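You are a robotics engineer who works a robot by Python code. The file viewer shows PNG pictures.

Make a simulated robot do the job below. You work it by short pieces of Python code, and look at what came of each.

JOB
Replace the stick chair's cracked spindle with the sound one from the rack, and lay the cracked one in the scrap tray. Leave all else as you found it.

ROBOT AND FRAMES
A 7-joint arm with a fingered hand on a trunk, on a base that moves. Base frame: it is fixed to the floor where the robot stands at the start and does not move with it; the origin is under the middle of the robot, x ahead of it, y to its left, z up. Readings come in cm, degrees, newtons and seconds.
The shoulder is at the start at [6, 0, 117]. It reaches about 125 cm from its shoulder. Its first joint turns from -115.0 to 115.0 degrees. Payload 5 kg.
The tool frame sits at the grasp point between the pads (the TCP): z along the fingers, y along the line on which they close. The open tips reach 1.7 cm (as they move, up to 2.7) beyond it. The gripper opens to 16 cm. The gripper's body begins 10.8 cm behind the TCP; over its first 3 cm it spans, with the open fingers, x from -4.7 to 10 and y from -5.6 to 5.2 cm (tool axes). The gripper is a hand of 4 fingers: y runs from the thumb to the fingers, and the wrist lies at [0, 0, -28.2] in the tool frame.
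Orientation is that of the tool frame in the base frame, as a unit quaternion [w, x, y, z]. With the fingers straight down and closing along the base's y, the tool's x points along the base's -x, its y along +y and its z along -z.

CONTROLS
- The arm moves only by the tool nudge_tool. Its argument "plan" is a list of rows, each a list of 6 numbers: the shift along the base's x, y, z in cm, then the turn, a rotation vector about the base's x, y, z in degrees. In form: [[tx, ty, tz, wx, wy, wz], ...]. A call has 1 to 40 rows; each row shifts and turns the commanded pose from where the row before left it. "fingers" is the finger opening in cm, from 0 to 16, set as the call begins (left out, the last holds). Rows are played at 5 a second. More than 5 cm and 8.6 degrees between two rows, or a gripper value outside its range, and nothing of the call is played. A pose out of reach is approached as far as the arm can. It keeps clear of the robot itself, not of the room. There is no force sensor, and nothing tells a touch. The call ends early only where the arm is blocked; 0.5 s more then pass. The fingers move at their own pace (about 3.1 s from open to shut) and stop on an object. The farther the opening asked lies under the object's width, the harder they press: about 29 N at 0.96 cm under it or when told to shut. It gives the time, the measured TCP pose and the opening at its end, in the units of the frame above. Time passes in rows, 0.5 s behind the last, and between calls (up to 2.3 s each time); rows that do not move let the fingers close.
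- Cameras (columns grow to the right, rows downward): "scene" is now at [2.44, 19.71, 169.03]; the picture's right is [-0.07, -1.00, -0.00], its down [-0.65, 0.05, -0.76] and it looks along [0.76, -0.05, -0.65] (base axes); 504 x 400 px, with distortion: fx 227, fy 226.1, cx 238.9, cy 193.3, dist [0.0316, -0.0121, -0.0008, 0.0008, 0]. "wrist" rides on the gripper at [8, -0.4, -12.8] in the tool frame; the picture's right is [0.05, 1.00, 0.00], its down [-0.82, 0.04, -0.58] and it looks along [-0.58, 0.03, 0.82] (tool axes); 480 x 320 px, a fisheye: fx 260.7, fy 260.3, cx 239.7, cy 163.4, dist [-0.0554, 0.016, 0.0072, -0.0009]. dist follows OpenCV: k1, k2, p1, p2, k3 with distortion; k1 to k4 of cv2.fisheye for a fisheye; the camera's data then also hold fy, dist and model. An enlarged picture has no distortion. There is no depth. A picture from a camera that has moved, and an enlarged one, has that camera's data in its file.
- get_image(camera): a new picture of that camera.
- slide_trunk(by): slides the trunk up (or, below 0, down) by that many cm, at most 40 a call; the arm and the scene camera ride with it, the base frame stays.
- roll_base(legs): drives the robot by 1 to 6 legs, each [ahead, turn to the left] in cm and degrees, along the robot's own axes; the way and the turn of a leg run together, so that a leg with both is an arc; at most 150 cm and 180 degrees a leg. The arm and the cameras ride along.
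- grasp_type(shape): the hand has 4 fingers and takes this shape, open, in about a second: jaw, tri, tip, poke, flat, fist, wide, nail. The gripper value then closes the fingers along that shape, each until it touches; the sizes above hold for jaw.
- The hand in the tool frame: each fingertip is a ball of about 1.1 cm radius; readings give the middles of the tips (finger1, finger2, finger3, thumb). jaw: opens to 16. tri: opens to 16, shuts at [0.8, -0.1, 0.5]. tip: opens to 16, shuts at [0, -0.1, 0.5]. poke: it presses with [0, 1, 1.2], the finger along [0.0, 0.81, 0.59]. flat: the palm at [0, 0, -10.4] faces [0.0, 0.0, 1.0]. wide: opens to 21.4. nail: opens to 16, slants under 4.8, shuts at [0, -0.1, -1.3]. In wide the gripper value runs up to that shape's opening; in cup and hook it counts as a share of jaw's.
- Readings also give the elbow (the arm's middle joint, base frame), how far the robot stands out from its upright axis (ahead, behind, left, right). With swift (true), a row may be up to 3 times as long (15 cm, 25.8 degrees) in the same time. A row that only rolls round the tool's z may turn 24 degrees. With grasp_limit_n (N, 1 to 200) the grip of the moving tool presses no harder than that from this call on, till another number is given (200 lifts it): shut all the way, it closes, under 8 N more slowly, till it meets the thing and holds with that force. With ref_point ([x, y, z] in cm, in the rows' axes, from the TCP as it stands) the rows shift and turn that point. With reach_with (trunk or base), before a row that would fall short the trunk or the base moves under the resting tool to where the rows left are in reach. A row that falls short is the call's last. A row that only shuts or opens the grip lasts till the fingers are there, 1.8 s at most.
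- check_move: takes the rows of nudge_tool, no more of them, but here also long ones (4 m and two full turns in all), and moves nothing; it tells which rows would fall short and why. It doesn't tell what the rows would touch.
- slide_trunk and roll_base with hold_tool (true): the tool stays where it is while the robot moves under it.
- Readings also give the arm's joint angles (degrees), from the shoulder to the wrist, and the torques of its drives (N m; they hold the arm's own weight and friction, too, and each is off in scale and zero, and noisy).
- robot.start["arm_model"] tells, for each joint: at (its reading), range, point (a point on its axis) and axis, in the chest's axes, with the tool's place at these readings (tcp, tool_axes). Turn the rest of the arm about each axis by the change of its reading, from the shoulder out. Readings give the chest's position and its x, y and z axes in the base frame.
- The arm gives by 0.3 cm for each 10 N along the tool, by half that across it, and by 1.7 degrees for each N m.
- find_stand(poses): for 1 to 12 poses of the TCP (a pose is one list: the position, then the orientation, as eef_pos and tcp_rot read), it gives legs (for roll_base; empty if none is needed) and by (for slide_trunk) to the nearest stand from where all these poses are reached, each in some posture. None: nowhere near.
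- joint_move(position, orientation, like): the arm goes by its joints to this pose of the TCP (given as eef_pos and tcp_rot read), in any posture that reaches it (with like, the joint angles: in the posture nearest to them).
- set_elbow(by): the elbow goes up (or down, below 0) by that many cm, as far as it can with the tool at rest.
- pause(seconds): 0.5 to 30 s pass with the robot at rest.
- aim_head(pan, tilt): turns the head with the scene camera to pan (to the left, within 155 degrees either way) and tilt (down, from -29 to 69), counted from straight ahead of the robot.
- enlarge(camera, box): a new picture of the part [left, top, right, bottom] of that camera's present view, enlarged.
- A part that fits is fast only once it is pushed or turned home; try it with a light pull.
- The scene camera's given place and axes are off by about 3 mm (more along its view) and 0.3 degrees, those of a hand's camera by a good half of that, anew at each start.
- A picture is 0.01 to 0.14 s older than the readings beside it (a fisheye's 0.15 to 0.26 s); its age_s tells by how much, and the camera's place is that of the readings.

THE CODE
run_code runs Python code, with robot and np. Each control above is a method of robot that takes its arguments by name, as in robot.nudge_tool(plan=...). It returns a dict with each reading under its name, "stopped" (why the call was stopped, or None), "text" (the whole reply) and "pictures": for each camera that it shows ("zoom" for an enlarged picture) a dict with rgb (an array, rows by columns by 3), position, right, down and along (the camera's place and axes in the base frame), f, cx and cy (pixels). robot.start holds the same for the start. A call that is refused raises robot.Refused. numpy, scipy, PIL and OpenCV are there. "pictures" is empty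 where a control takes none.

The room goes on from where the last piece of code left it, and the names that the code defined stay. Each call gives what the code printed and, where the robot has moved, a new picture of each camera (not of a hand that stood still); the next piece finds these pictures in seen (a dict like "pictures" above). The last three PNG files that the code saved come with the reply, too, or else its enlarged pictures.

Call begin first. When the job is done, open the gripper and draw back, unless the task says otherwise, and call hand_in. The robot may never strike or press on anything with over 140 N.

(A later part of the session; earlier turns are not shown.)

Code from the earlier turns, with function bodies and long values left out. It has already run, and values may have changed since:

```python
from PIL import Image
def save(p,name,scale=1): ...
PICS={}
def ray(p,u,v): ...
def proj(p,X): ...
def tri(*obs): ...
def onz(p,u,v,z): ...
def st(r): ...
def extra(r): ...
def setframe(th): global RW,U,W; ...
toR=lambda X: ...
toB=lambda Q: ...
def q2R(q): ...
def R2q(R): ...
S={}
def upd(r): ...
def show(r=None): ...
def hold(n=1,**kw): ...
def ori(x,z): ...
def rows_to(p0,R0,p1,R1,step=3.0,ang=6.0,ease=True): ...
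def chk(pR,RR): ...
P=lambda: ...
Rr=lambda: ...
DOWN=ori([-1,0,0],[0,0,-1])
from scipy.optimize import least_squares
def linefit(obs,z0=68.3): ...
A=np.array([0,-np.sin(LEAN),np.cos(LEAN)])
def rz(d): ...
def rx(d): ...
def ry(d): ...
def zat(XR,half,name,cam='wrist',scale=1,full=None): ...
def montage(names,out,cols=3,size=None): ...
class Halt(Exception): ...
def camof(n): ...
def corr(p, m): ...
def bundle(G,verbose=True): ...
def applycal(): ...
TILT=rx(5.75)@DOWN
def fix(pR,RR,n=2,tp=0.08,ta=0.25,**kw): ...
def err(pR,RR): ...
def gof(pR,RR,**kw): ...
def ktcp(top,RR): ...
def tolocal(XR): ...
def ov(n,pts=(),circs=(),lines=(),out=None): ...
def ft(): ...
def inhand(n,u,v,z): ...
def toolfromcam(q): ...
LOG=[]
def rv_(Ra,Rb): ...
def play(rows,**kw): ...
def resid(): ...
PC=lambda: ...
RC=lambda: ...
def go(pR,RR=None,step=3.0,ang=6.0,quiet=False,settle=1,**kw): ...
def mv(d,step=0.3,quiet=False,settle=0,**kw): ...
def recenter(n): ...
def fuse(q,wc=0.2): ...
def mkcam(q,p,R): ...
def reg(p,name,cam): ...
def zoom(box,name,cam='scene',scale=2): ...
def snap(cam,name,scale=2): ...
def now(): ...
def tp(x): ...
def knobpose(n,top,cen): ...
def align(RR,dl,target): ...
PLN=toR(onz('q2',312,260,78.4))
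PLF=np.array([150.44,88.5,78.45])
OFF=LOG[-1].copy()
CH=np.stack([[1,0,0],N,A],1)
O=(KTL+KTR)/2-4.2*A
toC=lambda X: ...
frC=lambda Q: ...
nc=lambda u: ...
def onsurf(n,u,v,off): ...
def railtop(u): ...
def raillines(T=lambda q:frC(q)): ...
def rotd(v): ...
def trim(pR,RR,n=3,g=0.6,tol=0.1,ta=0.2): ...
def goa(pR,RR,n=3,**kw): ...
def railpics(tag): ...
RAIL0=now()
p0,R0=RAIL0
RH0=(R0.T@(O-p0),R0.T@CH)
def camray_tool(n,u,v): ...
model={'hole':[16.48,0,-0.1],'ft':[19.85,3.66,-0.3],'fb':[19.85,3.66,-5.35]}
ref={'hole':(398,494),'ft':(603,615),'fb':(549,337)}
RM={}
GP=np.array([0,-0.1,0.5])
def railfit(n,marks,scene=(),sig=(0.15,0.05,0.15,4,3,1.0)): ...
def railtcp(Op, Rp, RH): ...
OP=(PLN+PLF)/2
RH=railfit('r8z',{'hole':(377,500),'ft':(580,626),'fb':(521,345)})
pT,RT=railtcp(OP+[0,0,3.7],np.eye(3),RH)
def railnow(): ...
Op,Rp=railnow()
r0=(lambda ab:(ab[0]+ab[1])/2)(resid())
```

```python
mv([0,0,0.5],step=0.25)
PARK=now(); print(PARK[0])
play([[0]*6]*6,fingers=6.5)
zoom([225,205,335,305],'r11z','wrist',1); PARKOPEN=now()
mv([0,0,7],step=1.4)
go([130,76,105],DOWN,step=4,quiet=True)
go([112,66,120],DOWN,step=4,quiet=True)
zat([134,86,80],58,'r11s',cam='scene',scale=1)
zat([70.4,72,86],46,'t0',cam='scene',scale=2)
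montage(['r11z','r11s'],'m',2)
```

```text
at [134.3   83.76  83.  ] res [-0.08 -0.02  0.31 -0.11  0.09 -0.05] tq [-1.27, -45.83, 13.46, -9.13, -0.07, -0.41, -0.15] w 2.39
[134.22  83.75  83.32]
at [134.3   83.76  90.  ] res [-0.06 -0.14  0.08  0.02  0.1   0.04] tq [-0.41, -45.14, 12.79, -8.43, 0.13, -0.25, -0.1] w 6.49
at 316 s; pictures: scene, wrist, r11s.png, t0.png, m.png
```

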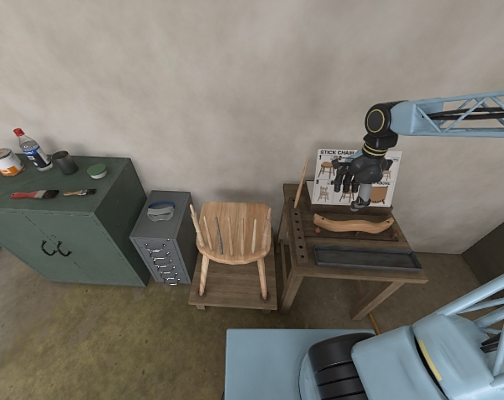

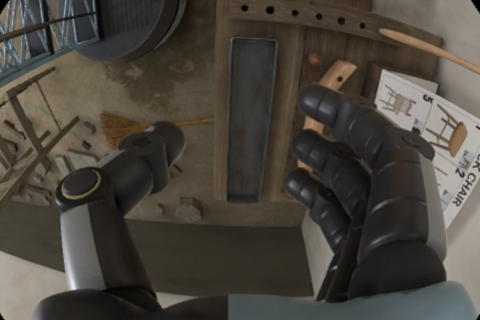

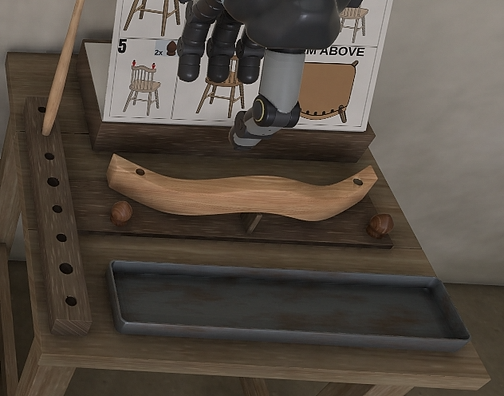

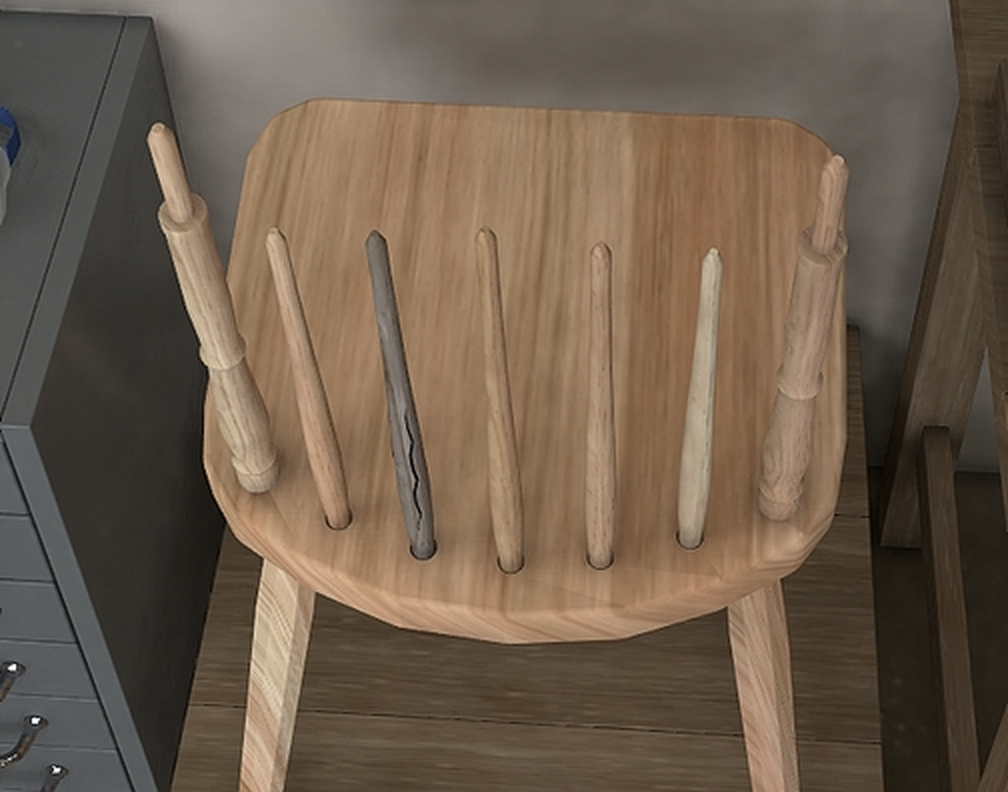

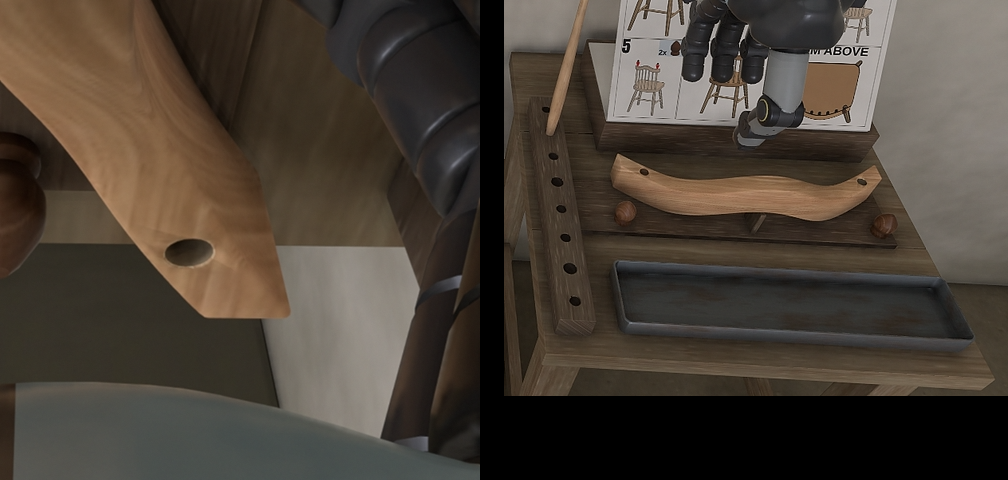

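```python
upd(robot.grasp_type(shape='tip'))
for i,pp in enumerate(([78,69,118],[62,69,116],[64,76,116])):
    go(pp,TILT,step=4,quiet=True,fingers=8); OFF[:]=LOG[-1]
    zoom([120,0,360,200],f'u{i}','wrist',2)
```

```text
at 324 s; pictures: scene, wrist, u0.png, u1.png, u2.png
```

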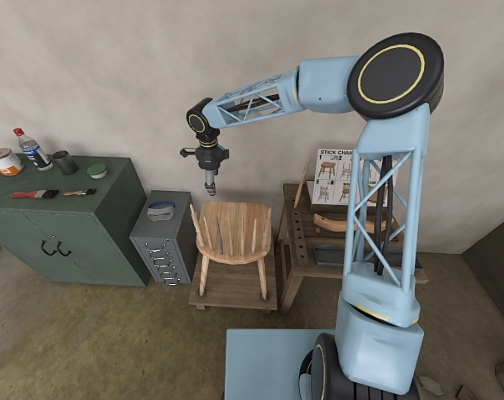

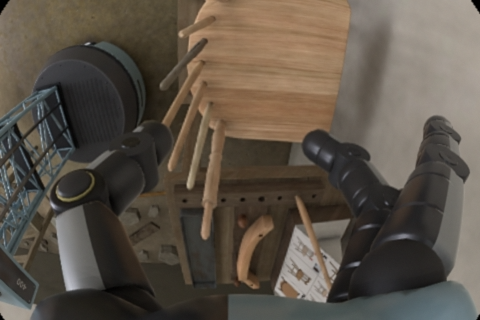

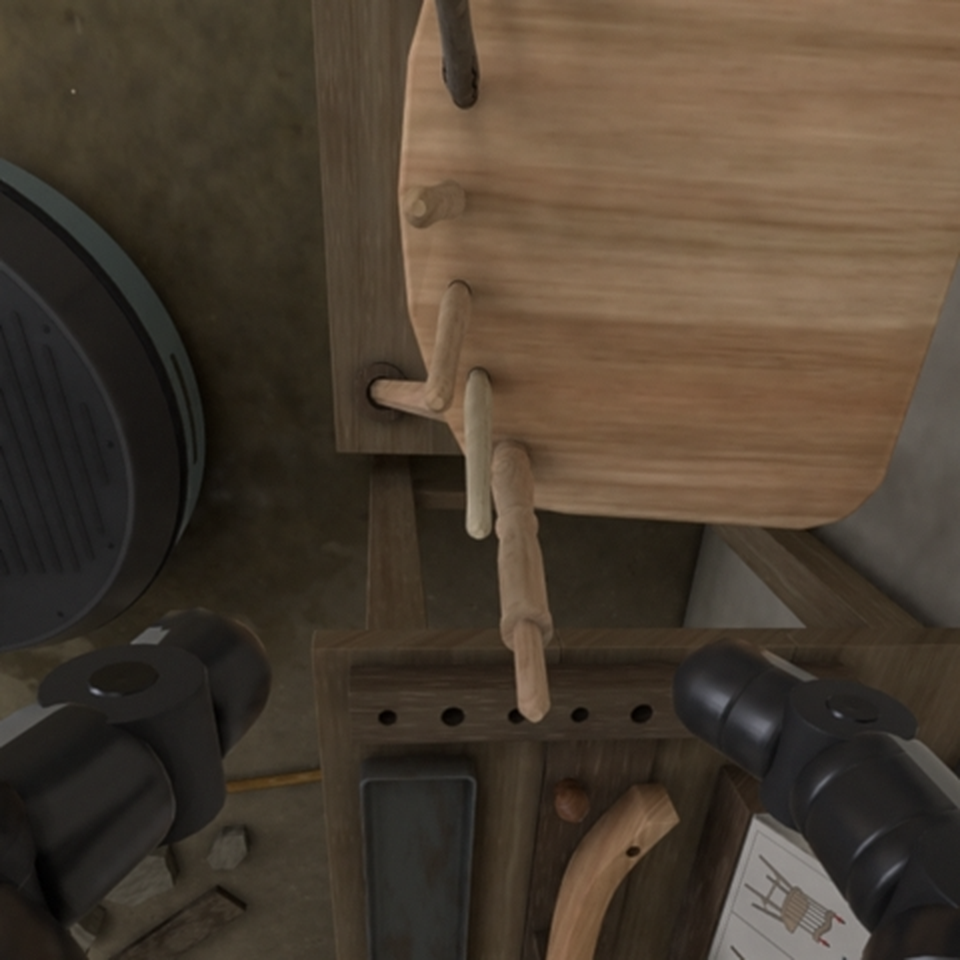

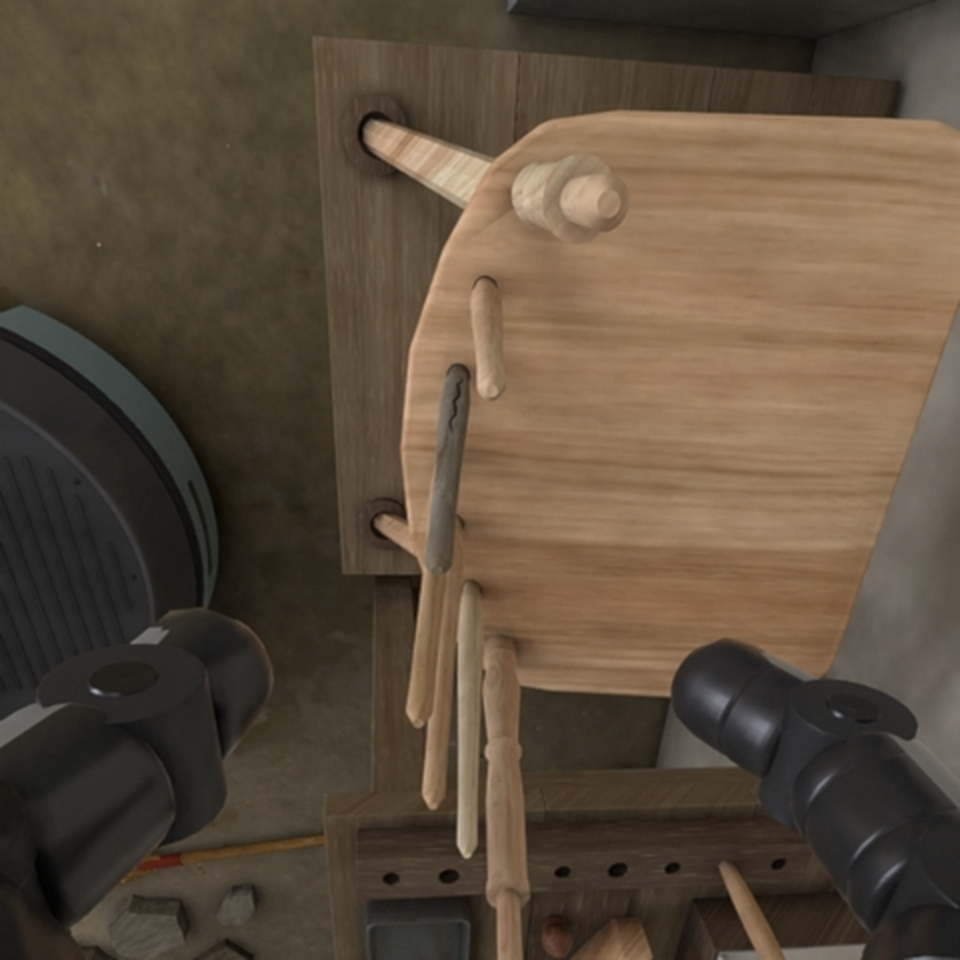

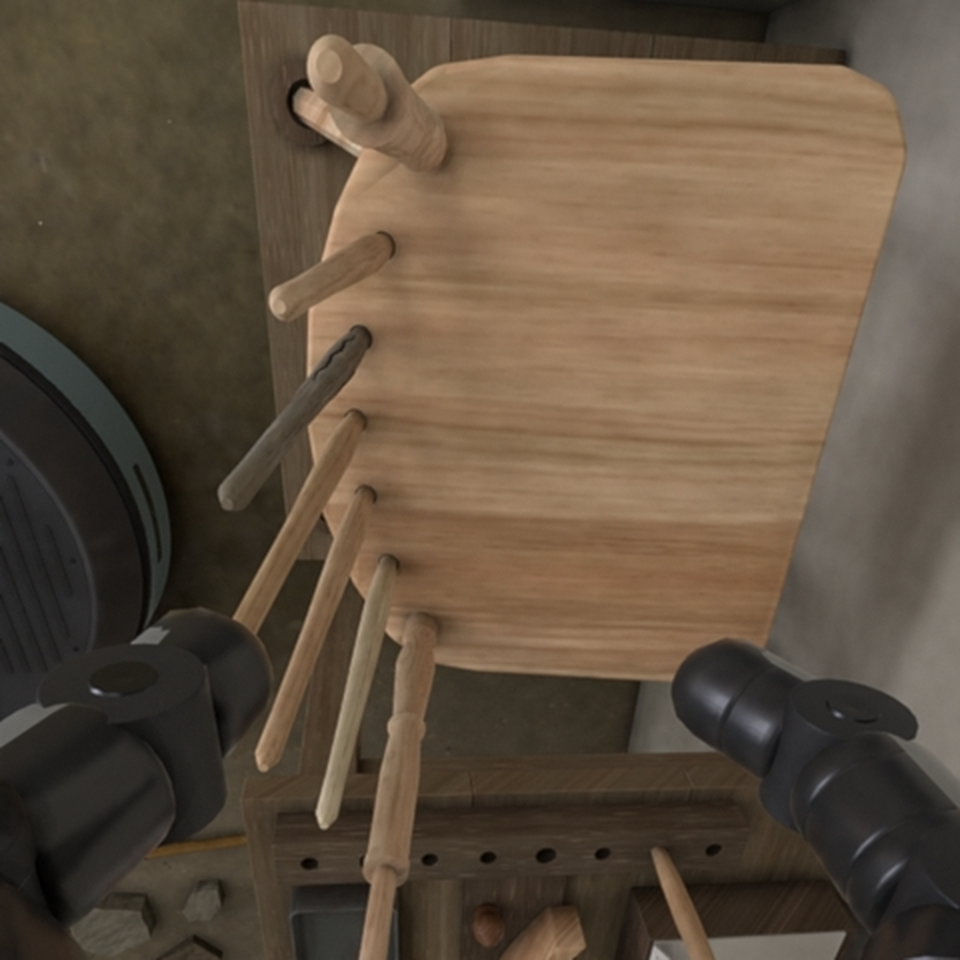

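```python
TOPS={'pL':[('u1',609,203),('u2',328,66),('t0',158,127)],
's1':[('u1',491,391),('u2',277,307),('t0',275,231)],
's2':[('u1',437,569),('u2',226,503),('t0',375,233)],
's3':[('u0',417,207),('u1',417,722),('t0',486,231)],
's4':[('u0',436,404),('u1',432,805),('u2',263,767),('t0',600,245)],
's5':[('u0',478,534),('u1',466,854),('u2',325,825),('t0',713,251)],
'pR':[('u0',536,715),('t0',838,159),('r4z',417,626)]}
TP={}
for k,v in TOPS.items():
    X,e=tri(*v); TP[k]=toR(X); print(k,toC(TP[k]),e)
X,e=tri(('u0',465,93),('u1',458,375),('u2',360,337),('t0',423,549)); print('socket',toR(X),toC(toR(X)),e); SOCK=toR(X)
```

```text
pL [-16.43   0.04   1.85] [0.08 0.07 0.01]
s1 [-10.9   -2.59  -2.87] [0.08 0.05 0.05]
s2 [-5.48 -4.22 -0.12] [0.09 0.05 0.06]
s3 [-0.02 -4.88  1.47] [0.11 0.08 0.07]
s4 [ 5.39 -4.28 -0.16] [0.15 0.08 0.06 0.07]
s5 [10.85 -2.57 -2.94] [0.16 0.09 0.09 0.08]
pR [16.52 -0.04  1.77] [0.08 0.06 0.05]
socket [64.99 72.69 66.93] [ -5.43  -4.18 -35.87] [0.1  0.08 0.08 0.05]
at 324 s; pictures: none, as the robot has not moved
```

```python
S2=np.array([-5.47,-4.23,-0.12]); POFF=np.array([0,-0.1,0.5])
gS=frC(S2-[0,0,5])-TILT@POFF
go(gS+9*A,TILT,quiet=True,fingers=4); OFF[:]=LOG[-1]
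goa(gS,TILT,step=1.5)
def spov(n,top,ax,L=35.6,out=None):
    ov(n,[top],[(top-ax*1.0,ax,0.65),(top-ax*5,ax,0.68),(top-ax*L,ax,0.8)],[(top,top-ax*L)],out=out)
zoom([160,0,320,200],'v0','wrist',2); spov('v0',frC(S2),A,out='v0o')
zat(frC(S2-[0,0,4]),20,'v0s',cam='scene',scale=2); ov('v0s',[tp([0,-3.3,0.43]),tp([0,3.1,0.6]),frC(S2)],[],[(frC(S2),frC(S2-[0,0,30]))]); ft()
```

```text
trim 3 err [-0.09  0.04  0.08] [ 0.03  0.06 -0.03] w 3.89 J [7.0, 45.7, 47.8, 112.9, -57.5, 43.1, 79.8]
   tips [[2.97, 12.34, -1.48], [0.02, 3.1, 0.68], [-2.94, 12.5, -1.55], [-0.03, -3.3, 0.46]] tq [-1.46, -34.07, 9.14, -10.0, -0.36, -0.18, -0.32]
at 330 s; pictures: scene, wrist, v0.png, v0o.png, v0s.png
```

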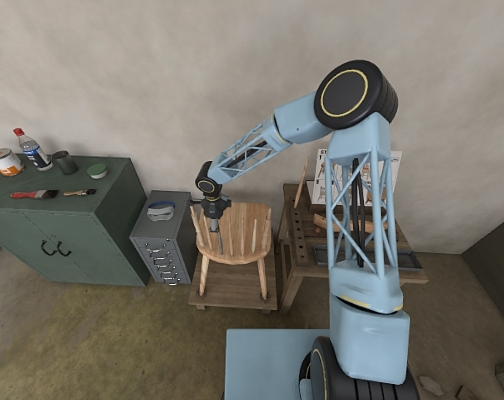

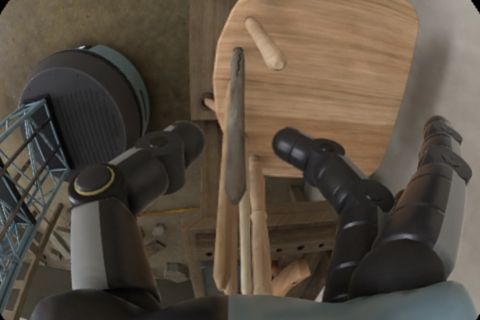

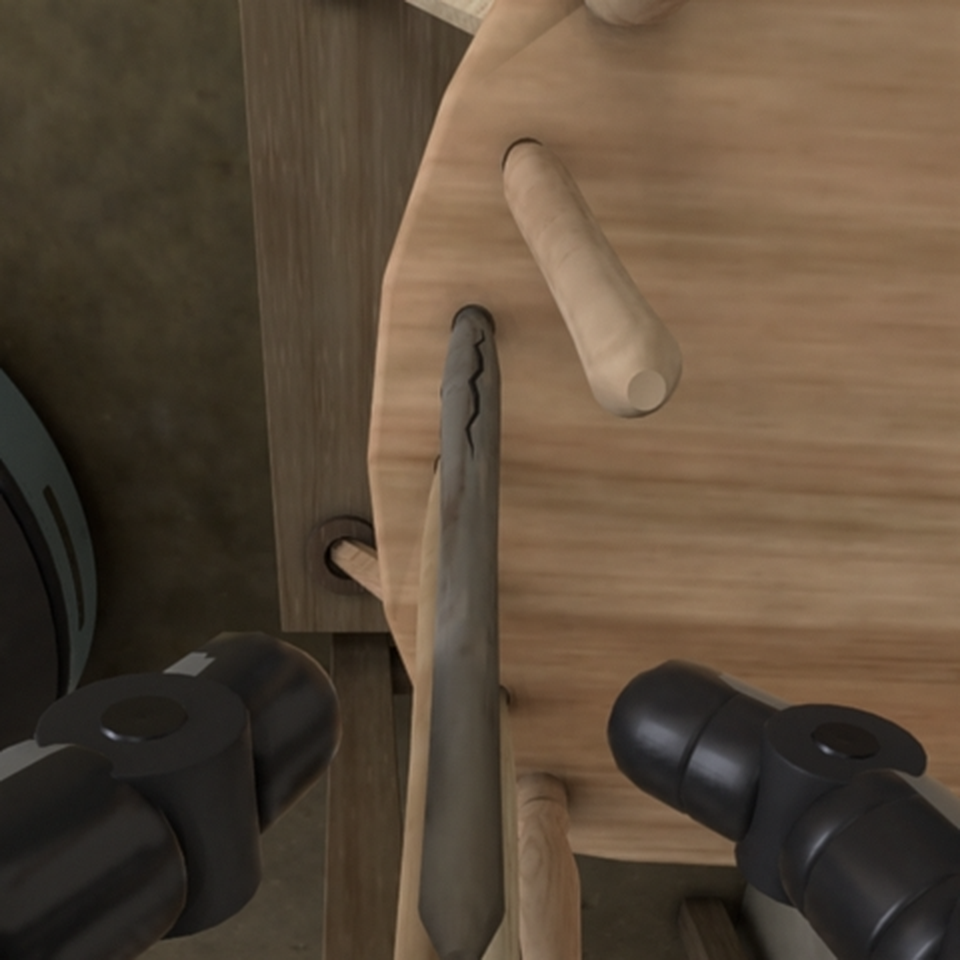

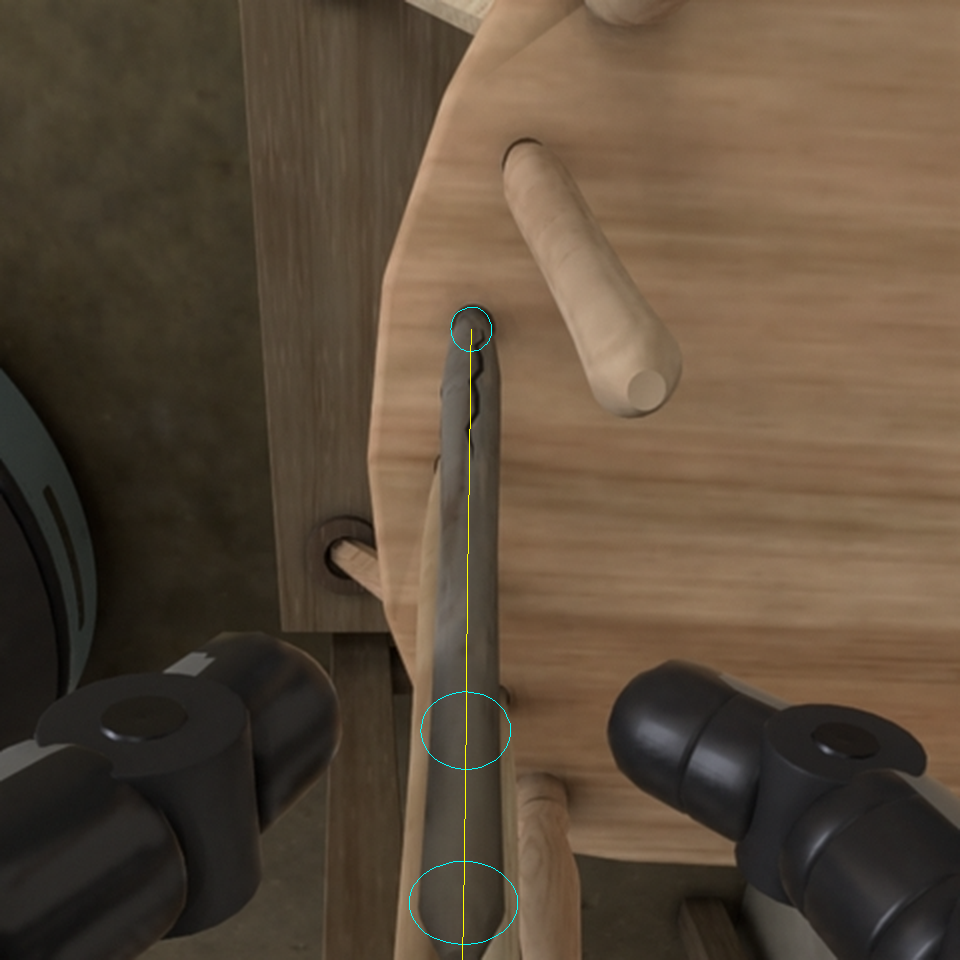

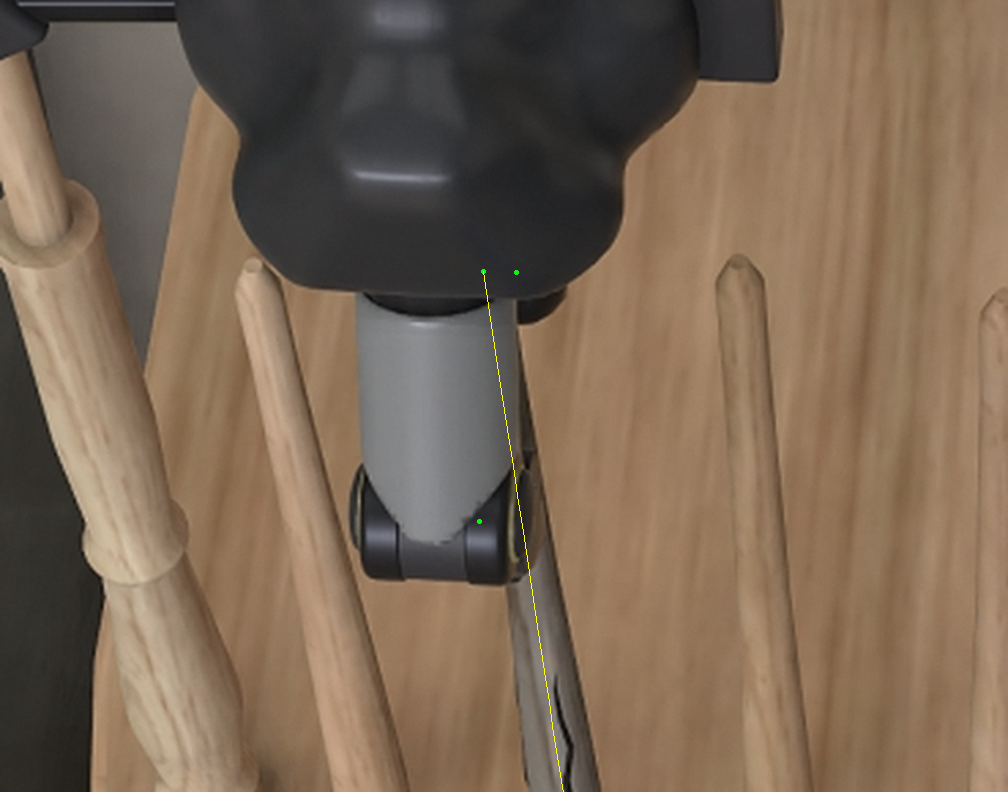

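```python
mv([0.08,-0.13,0],settle=1)
BOX=[150,10,330,220]
zoom(BOX,'v1','wrist',2)
play([[0]*6]*8,fingers=0,grasp_limit_n=200); ft(); print(S['r']['width'])
zoom(BOX,'v2','wrist',2)
r0=(lambda ab:(ab[0]+ab[1])/2)(resid()); SP0=now()
for i in range(6):
    e=mv(0.3*A,step=0.15,quiet=True)-r0
    print(i,'lag',e[:3]@CH,e[3:],S['r']['joint torques'])
    if e[:3]@A<-0.9: break
zoom(BOX,'v3','wrist',2); ft()
for n in ('v1','v2','v3'): Image.open(n+'.png').crop((240,0,720,960)).save(n+'c.png')
montage(['v1c','v2c','v3c'],'m',3)
```

```text
at [65.11 69.44 97.83] res [-0.24 -0.04  0.01  0.12  0.04 -0.18] tq [-1.43, -35.0, 9.46, -8.27, -0.27, -0.29, -0.06] w 3.89
   tips [[2.99, 9.52, 0.48], [-0.07, 1.16, 0.55], [-2.98, 9.46, 0.37], [0.03, -1.66, 0.26]] tq [-0.48, -35.12, 9.1, -8.91, -0.1, -0.13, -0.19]
0.56
0 lag [ 0.06 -0.02  0.03] [-0.03  0.07 -0.08] [0.69, -34.17, 9.62, -9.69, -0.05, -0.05, -0.18]
1 lag [-0.04  0.01  0.07] [-0.01  0.05 -0.03] [-1.07, -34.72, 9.34, -9.55, -0.18, -0.18, -0.07]
2 lag [-0.    0.11 -0.05] [ 0.02  0.03 -0.  ] [-0.05, -34.86, 9.49, -8.91, -0.08, -0.25, -0.19]
3 lag [-0.08  0.03 -0.04] [-0.39  0.   -0.09] [-0.39, -34.03, 8.68, -9.42, 0.0, -0.19, -0.19]
4 lag [-0.03  0.11 -0.05] [-0.35 -0.01 -0.06] [-0.46, -34.14, 9.13, -9.89, 0.09, -0.16, -0.09]
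5 lag [ 0.07  0.11 -0.15] [-0.4   0.02 -0.1 ] [0.79, -33.83, 9.15, -10.36, -0.04, -0.05, -0.12]
   tips [[2.99, 9.52, 0.48], [-0.07, 1.16, 0.55], [-2.98, 9.46, 0.37], [0.03, -1.66, 0.26]] tq [0.79, -33.83, 9.15, -10.36, -0.04, -0.05, -0.12]
at 339 s; pictures: scene, wrist, v2c.png, v3c.png, m.png
```

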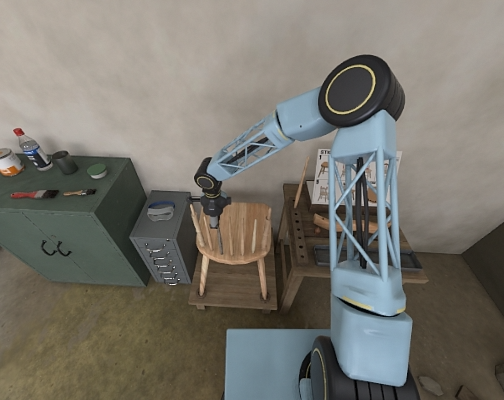

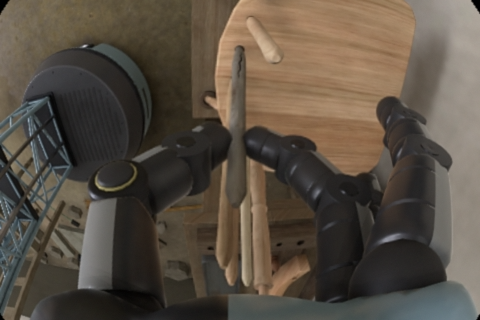

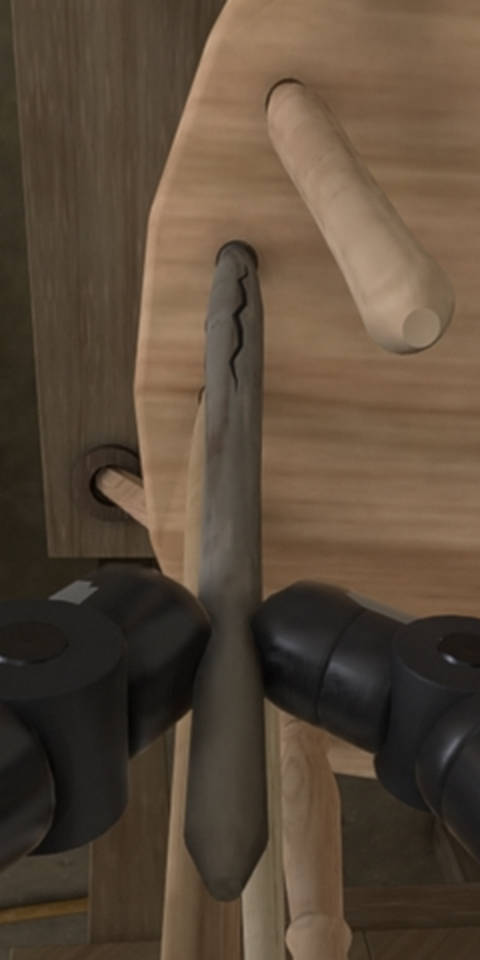

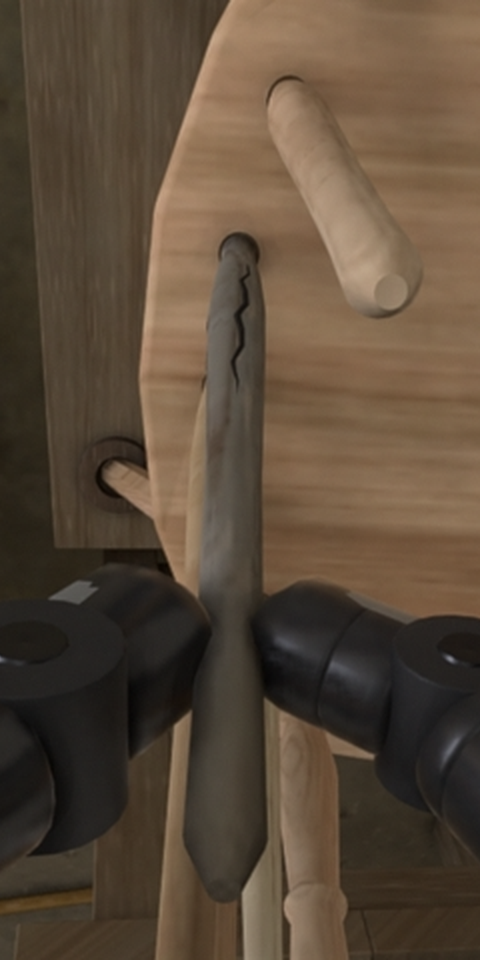

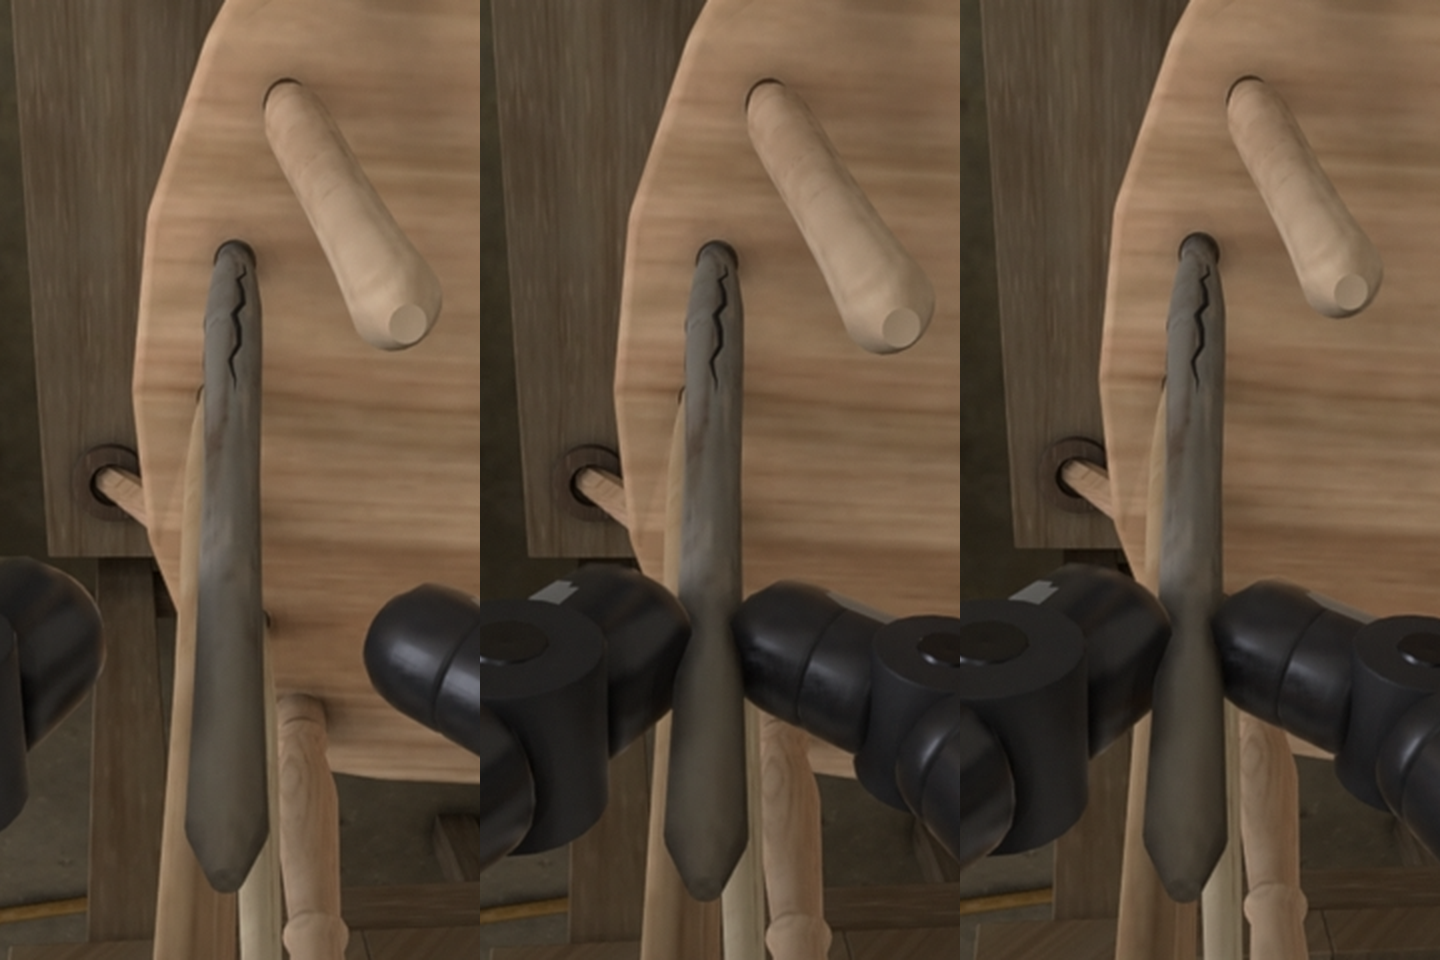

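```python
zat(SOCK+[0,0,2],12,'v4s',cam='scene',scale=1)
mv(1.5*A,step=0.3); zat(SOCK+[0,0,2],12,'v5s',cam='scene',scale=1)
mv(1.5*A,step=0.3); zat(SOCK+[0,0,2],12,'v6s',cam='scene',scale=1); zoom(BOX,'v6','wrist',2)
upd(robot.pause(seconds=2)); zat(SOCK+[0,0,2],12,'v7s',cam='scene',scale=1); zoom(BOX,'v7','wrist',2); ft()
montage(['v4s','v5s','v6s','v7s'],'m2',2)
for n in ('v6','v7'): Image.open(n+'.png').crop((240,0,720,960)).save(n+'c.png')
montage(['v3c','v6c','v7c'],'m',3)
montage(['v4s','v5s','v6s','v7s'],'m2',2)
```

```text
at [ 65.11  69.11 101.11] res [-0.29 -0.01  0.17 -0.16 -0.15 -0.17] tq [0.03, -33.05, 9.54, -10.23, -0.14, -0.14, -0.2] w 0.6
at [ 65.11  68.96 102.61] res [-0.21  0.11  0.07 -0.11 -0.06 -0.22] tq [-0.23, -31.16, 8.42, -10.79, -0.3, -0.12, -0.18] w 0.6
   tips [[2.99, 9.52, 0.48], [-0.01, 1.23, 0.61], [-2.98, 9.46, 0.37], [0.0, -1.5, 0.34]] tq [-1.59, -33.2, 9.42, -10.89, -0.27, -0.18, -0.12]
at 344 s; pictures: scene, wrist, v7c.png, m.png, m2.png
```

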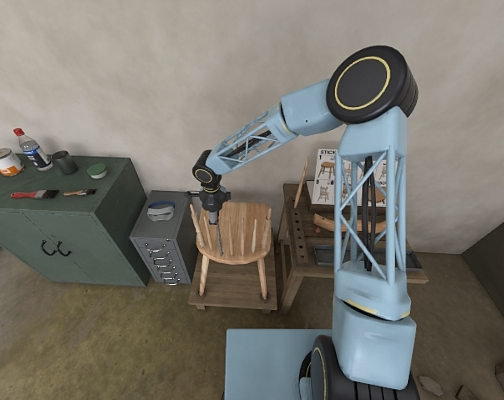

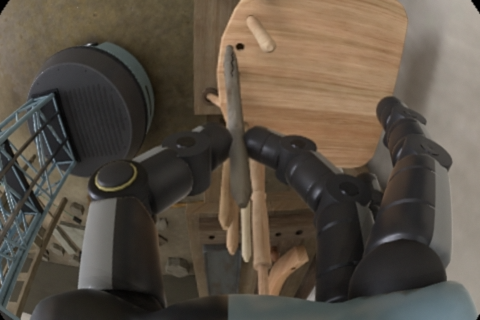

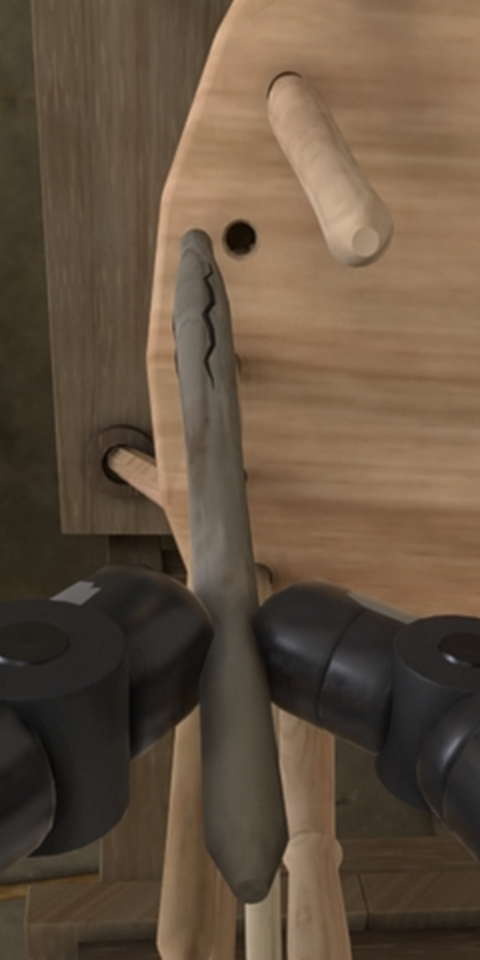

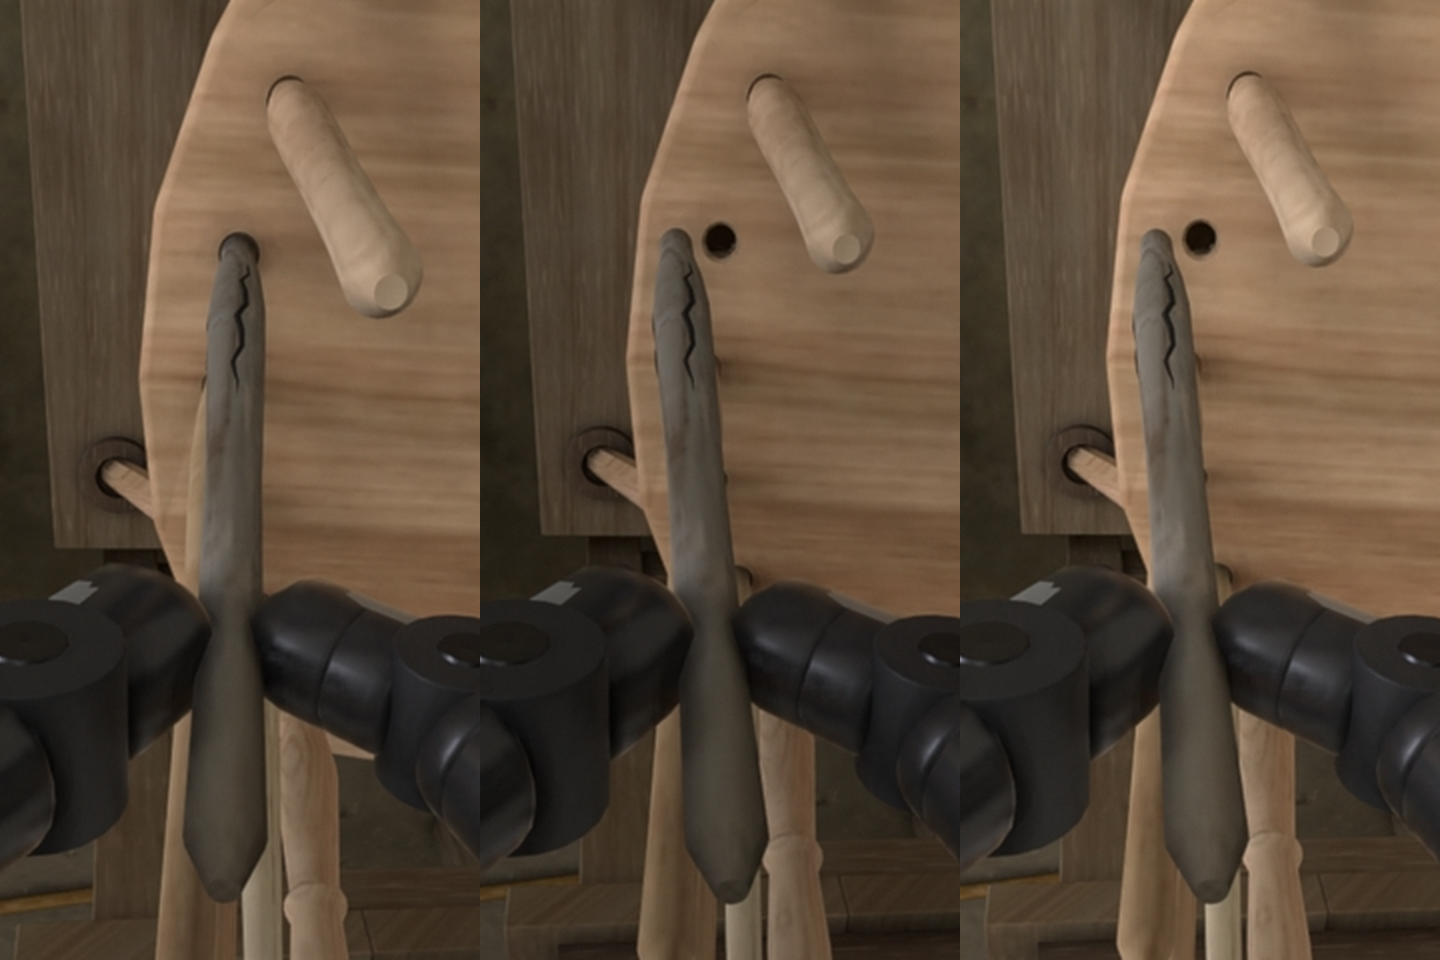

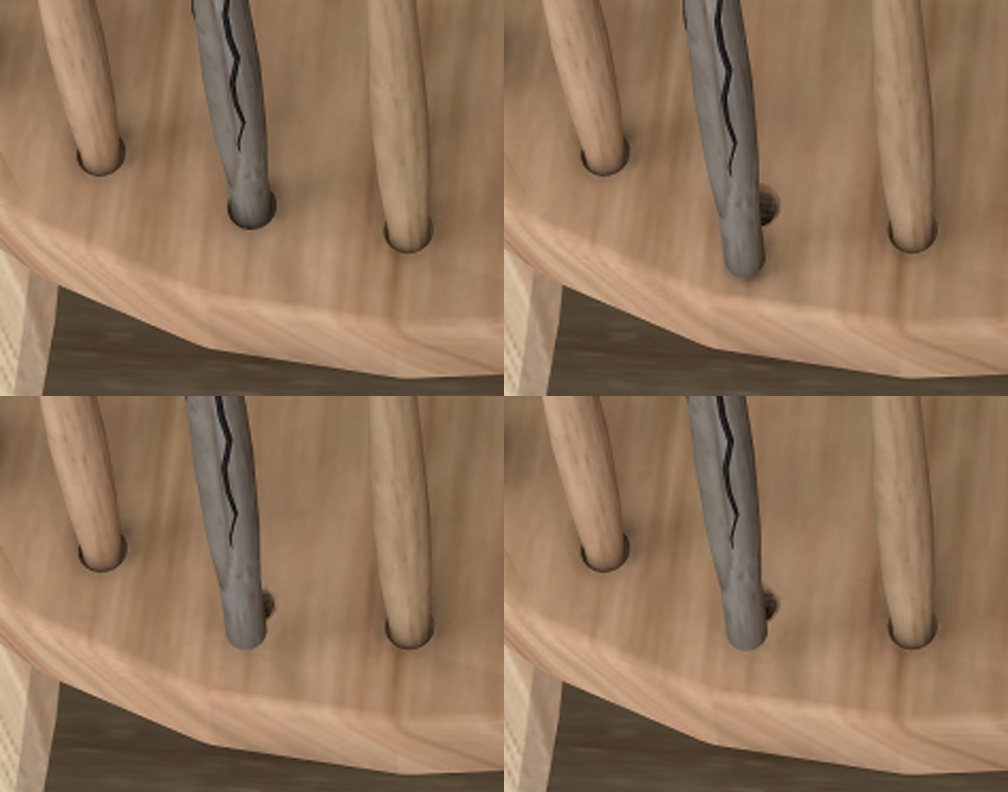

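```python
zat(SOCK,28,'v8','wrist',1)
go([65,60,110],TILT,step=2,quiet=True)
zat(SOCK,28,'v9','wrist',1)
go([68,59,122],DOWN,step=2.5,quiet=True)
zat(SOCK,12,'v9s',cam='scene',scale=1)
for n in ('v8','v9','v9s'): ov(n,[SOCK])
montage(['v8','v9','v9s'],'m',3)
go([105,59,122],DOWN,step=3,quiet=True)
go([124,68.8,118],DOWN,step=3)
zoom(BOX,'v10','wrist',1); ft()
snap('scene','v10s',2)
```

```text
at [124.   68.8 118. ] res [-0.09 -0.07  0.17  0.03 -0.11  0.08] [-0.06 -0.02  0.27 -0.02 -0.24  0.08] w 0.6 J [85.7, 43.9, 80.1, 109.2, -47.0, 69.6, 14.8]
   tips [[2.99, 9.52, 0.48], [-0.01, 1.23, 0.61], [-2.98, 9.46, 0.37], [0.0, -1.5, 0.34]] tq [-0.78, -27.64, 12.63, -11.54, 0.14, -0.27, -0.21]
at 355 s; pictures: scene, wrist, m.png, v10.png, v10s.png
```

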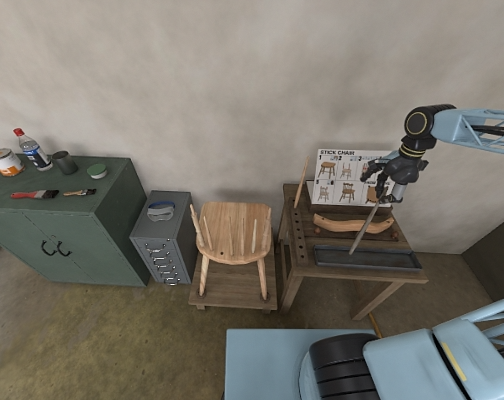

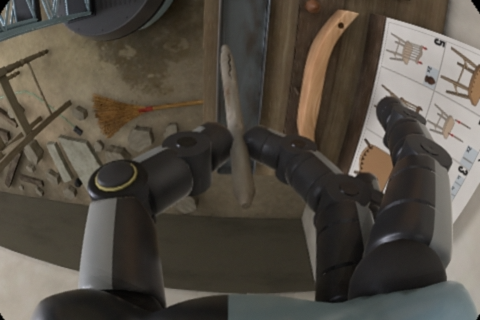

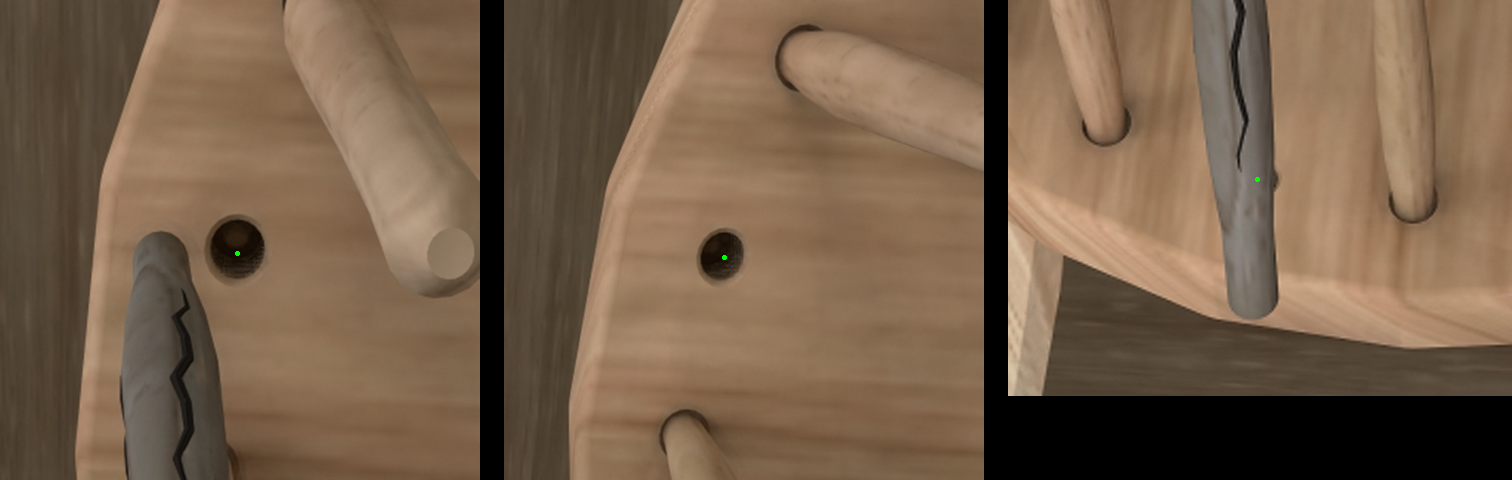

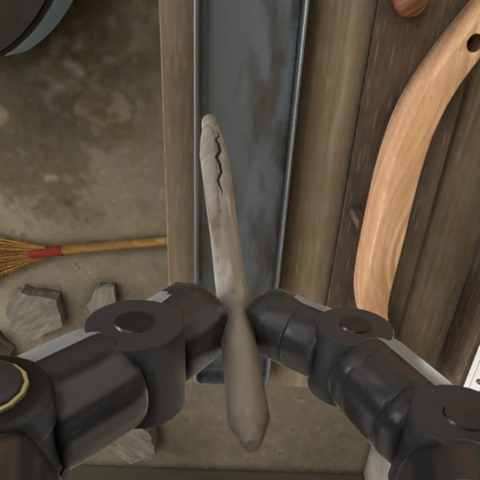

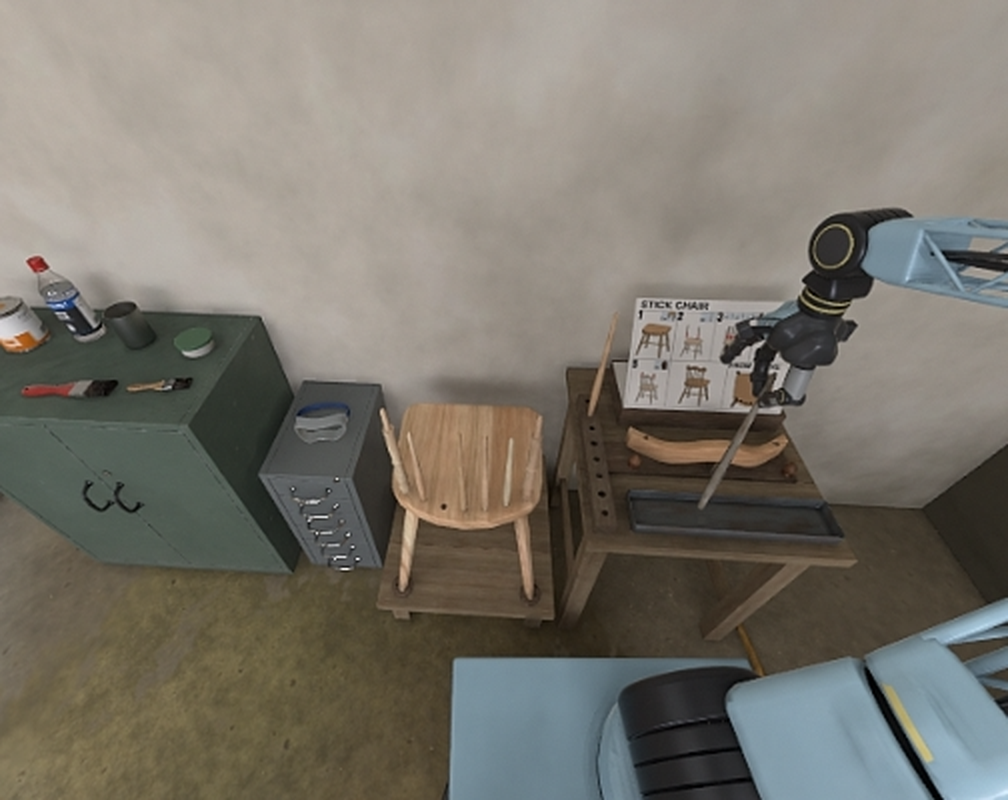

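```python
X,e=tri(('v8',235,249),('v9',217,256),('v10s',443.5,506.5)); print(toR(X),e, toR(onz('v8',235,249,67.15)),toR(onz('v9',217,256,67.15)))
def Rlay(phi,roll=4.5): return ry(-phi)@rx(roll)@DOWN
chk([128,69.4,112],Rlay(45))
go([126,69.4,114],Rlay(45),step=2,ang=3.5)
zoom(BOX,'v11','wrist',1); ft()
zat([138,70,92],75,'v11s',cam='scene',scale=2)
B=tp([0,-2.6,33.7]); print(B); ov('v11s',[B,tp([0,0,0.5])])
```

```text
[64.82 72.51 67.65] [0.08 0.11 0.06] [64.84 72.61 67.15] [64.93 72.52 67.15]
every row is in reach
fingertips at the last pose, as now bent (base frame): [[148.2, 4.7, 110.1], [146.4, -3.8, 111.6], [151.9, 2.5, 114.3], [144.9, -6.1, 111.7]]
at [126.   69.4 114. ] res [-0.15 -0.2  -0.02  0.06 -0.18  0.01] [-0.26 -0.19  0.16 -0.07 -0.06 -0.16] w 0.61 J [60.6, 34.1, 59.0, 124.5, -85.5, 73.0, 51.9]
   tips [[2.99, 9.52, 0.48], [-0.01, 1.23, 0.61], [-2.98, 9.46, 0.37], [0.0, -1.5, 0.34]] tq [-0.96, -27.25, 7.39, -10.83, -1.26, 1.27, 0.0]
[149.74  69.22  90.21]
at 358 s; pictures: scene, wrist, v11.png, v11s.png
```

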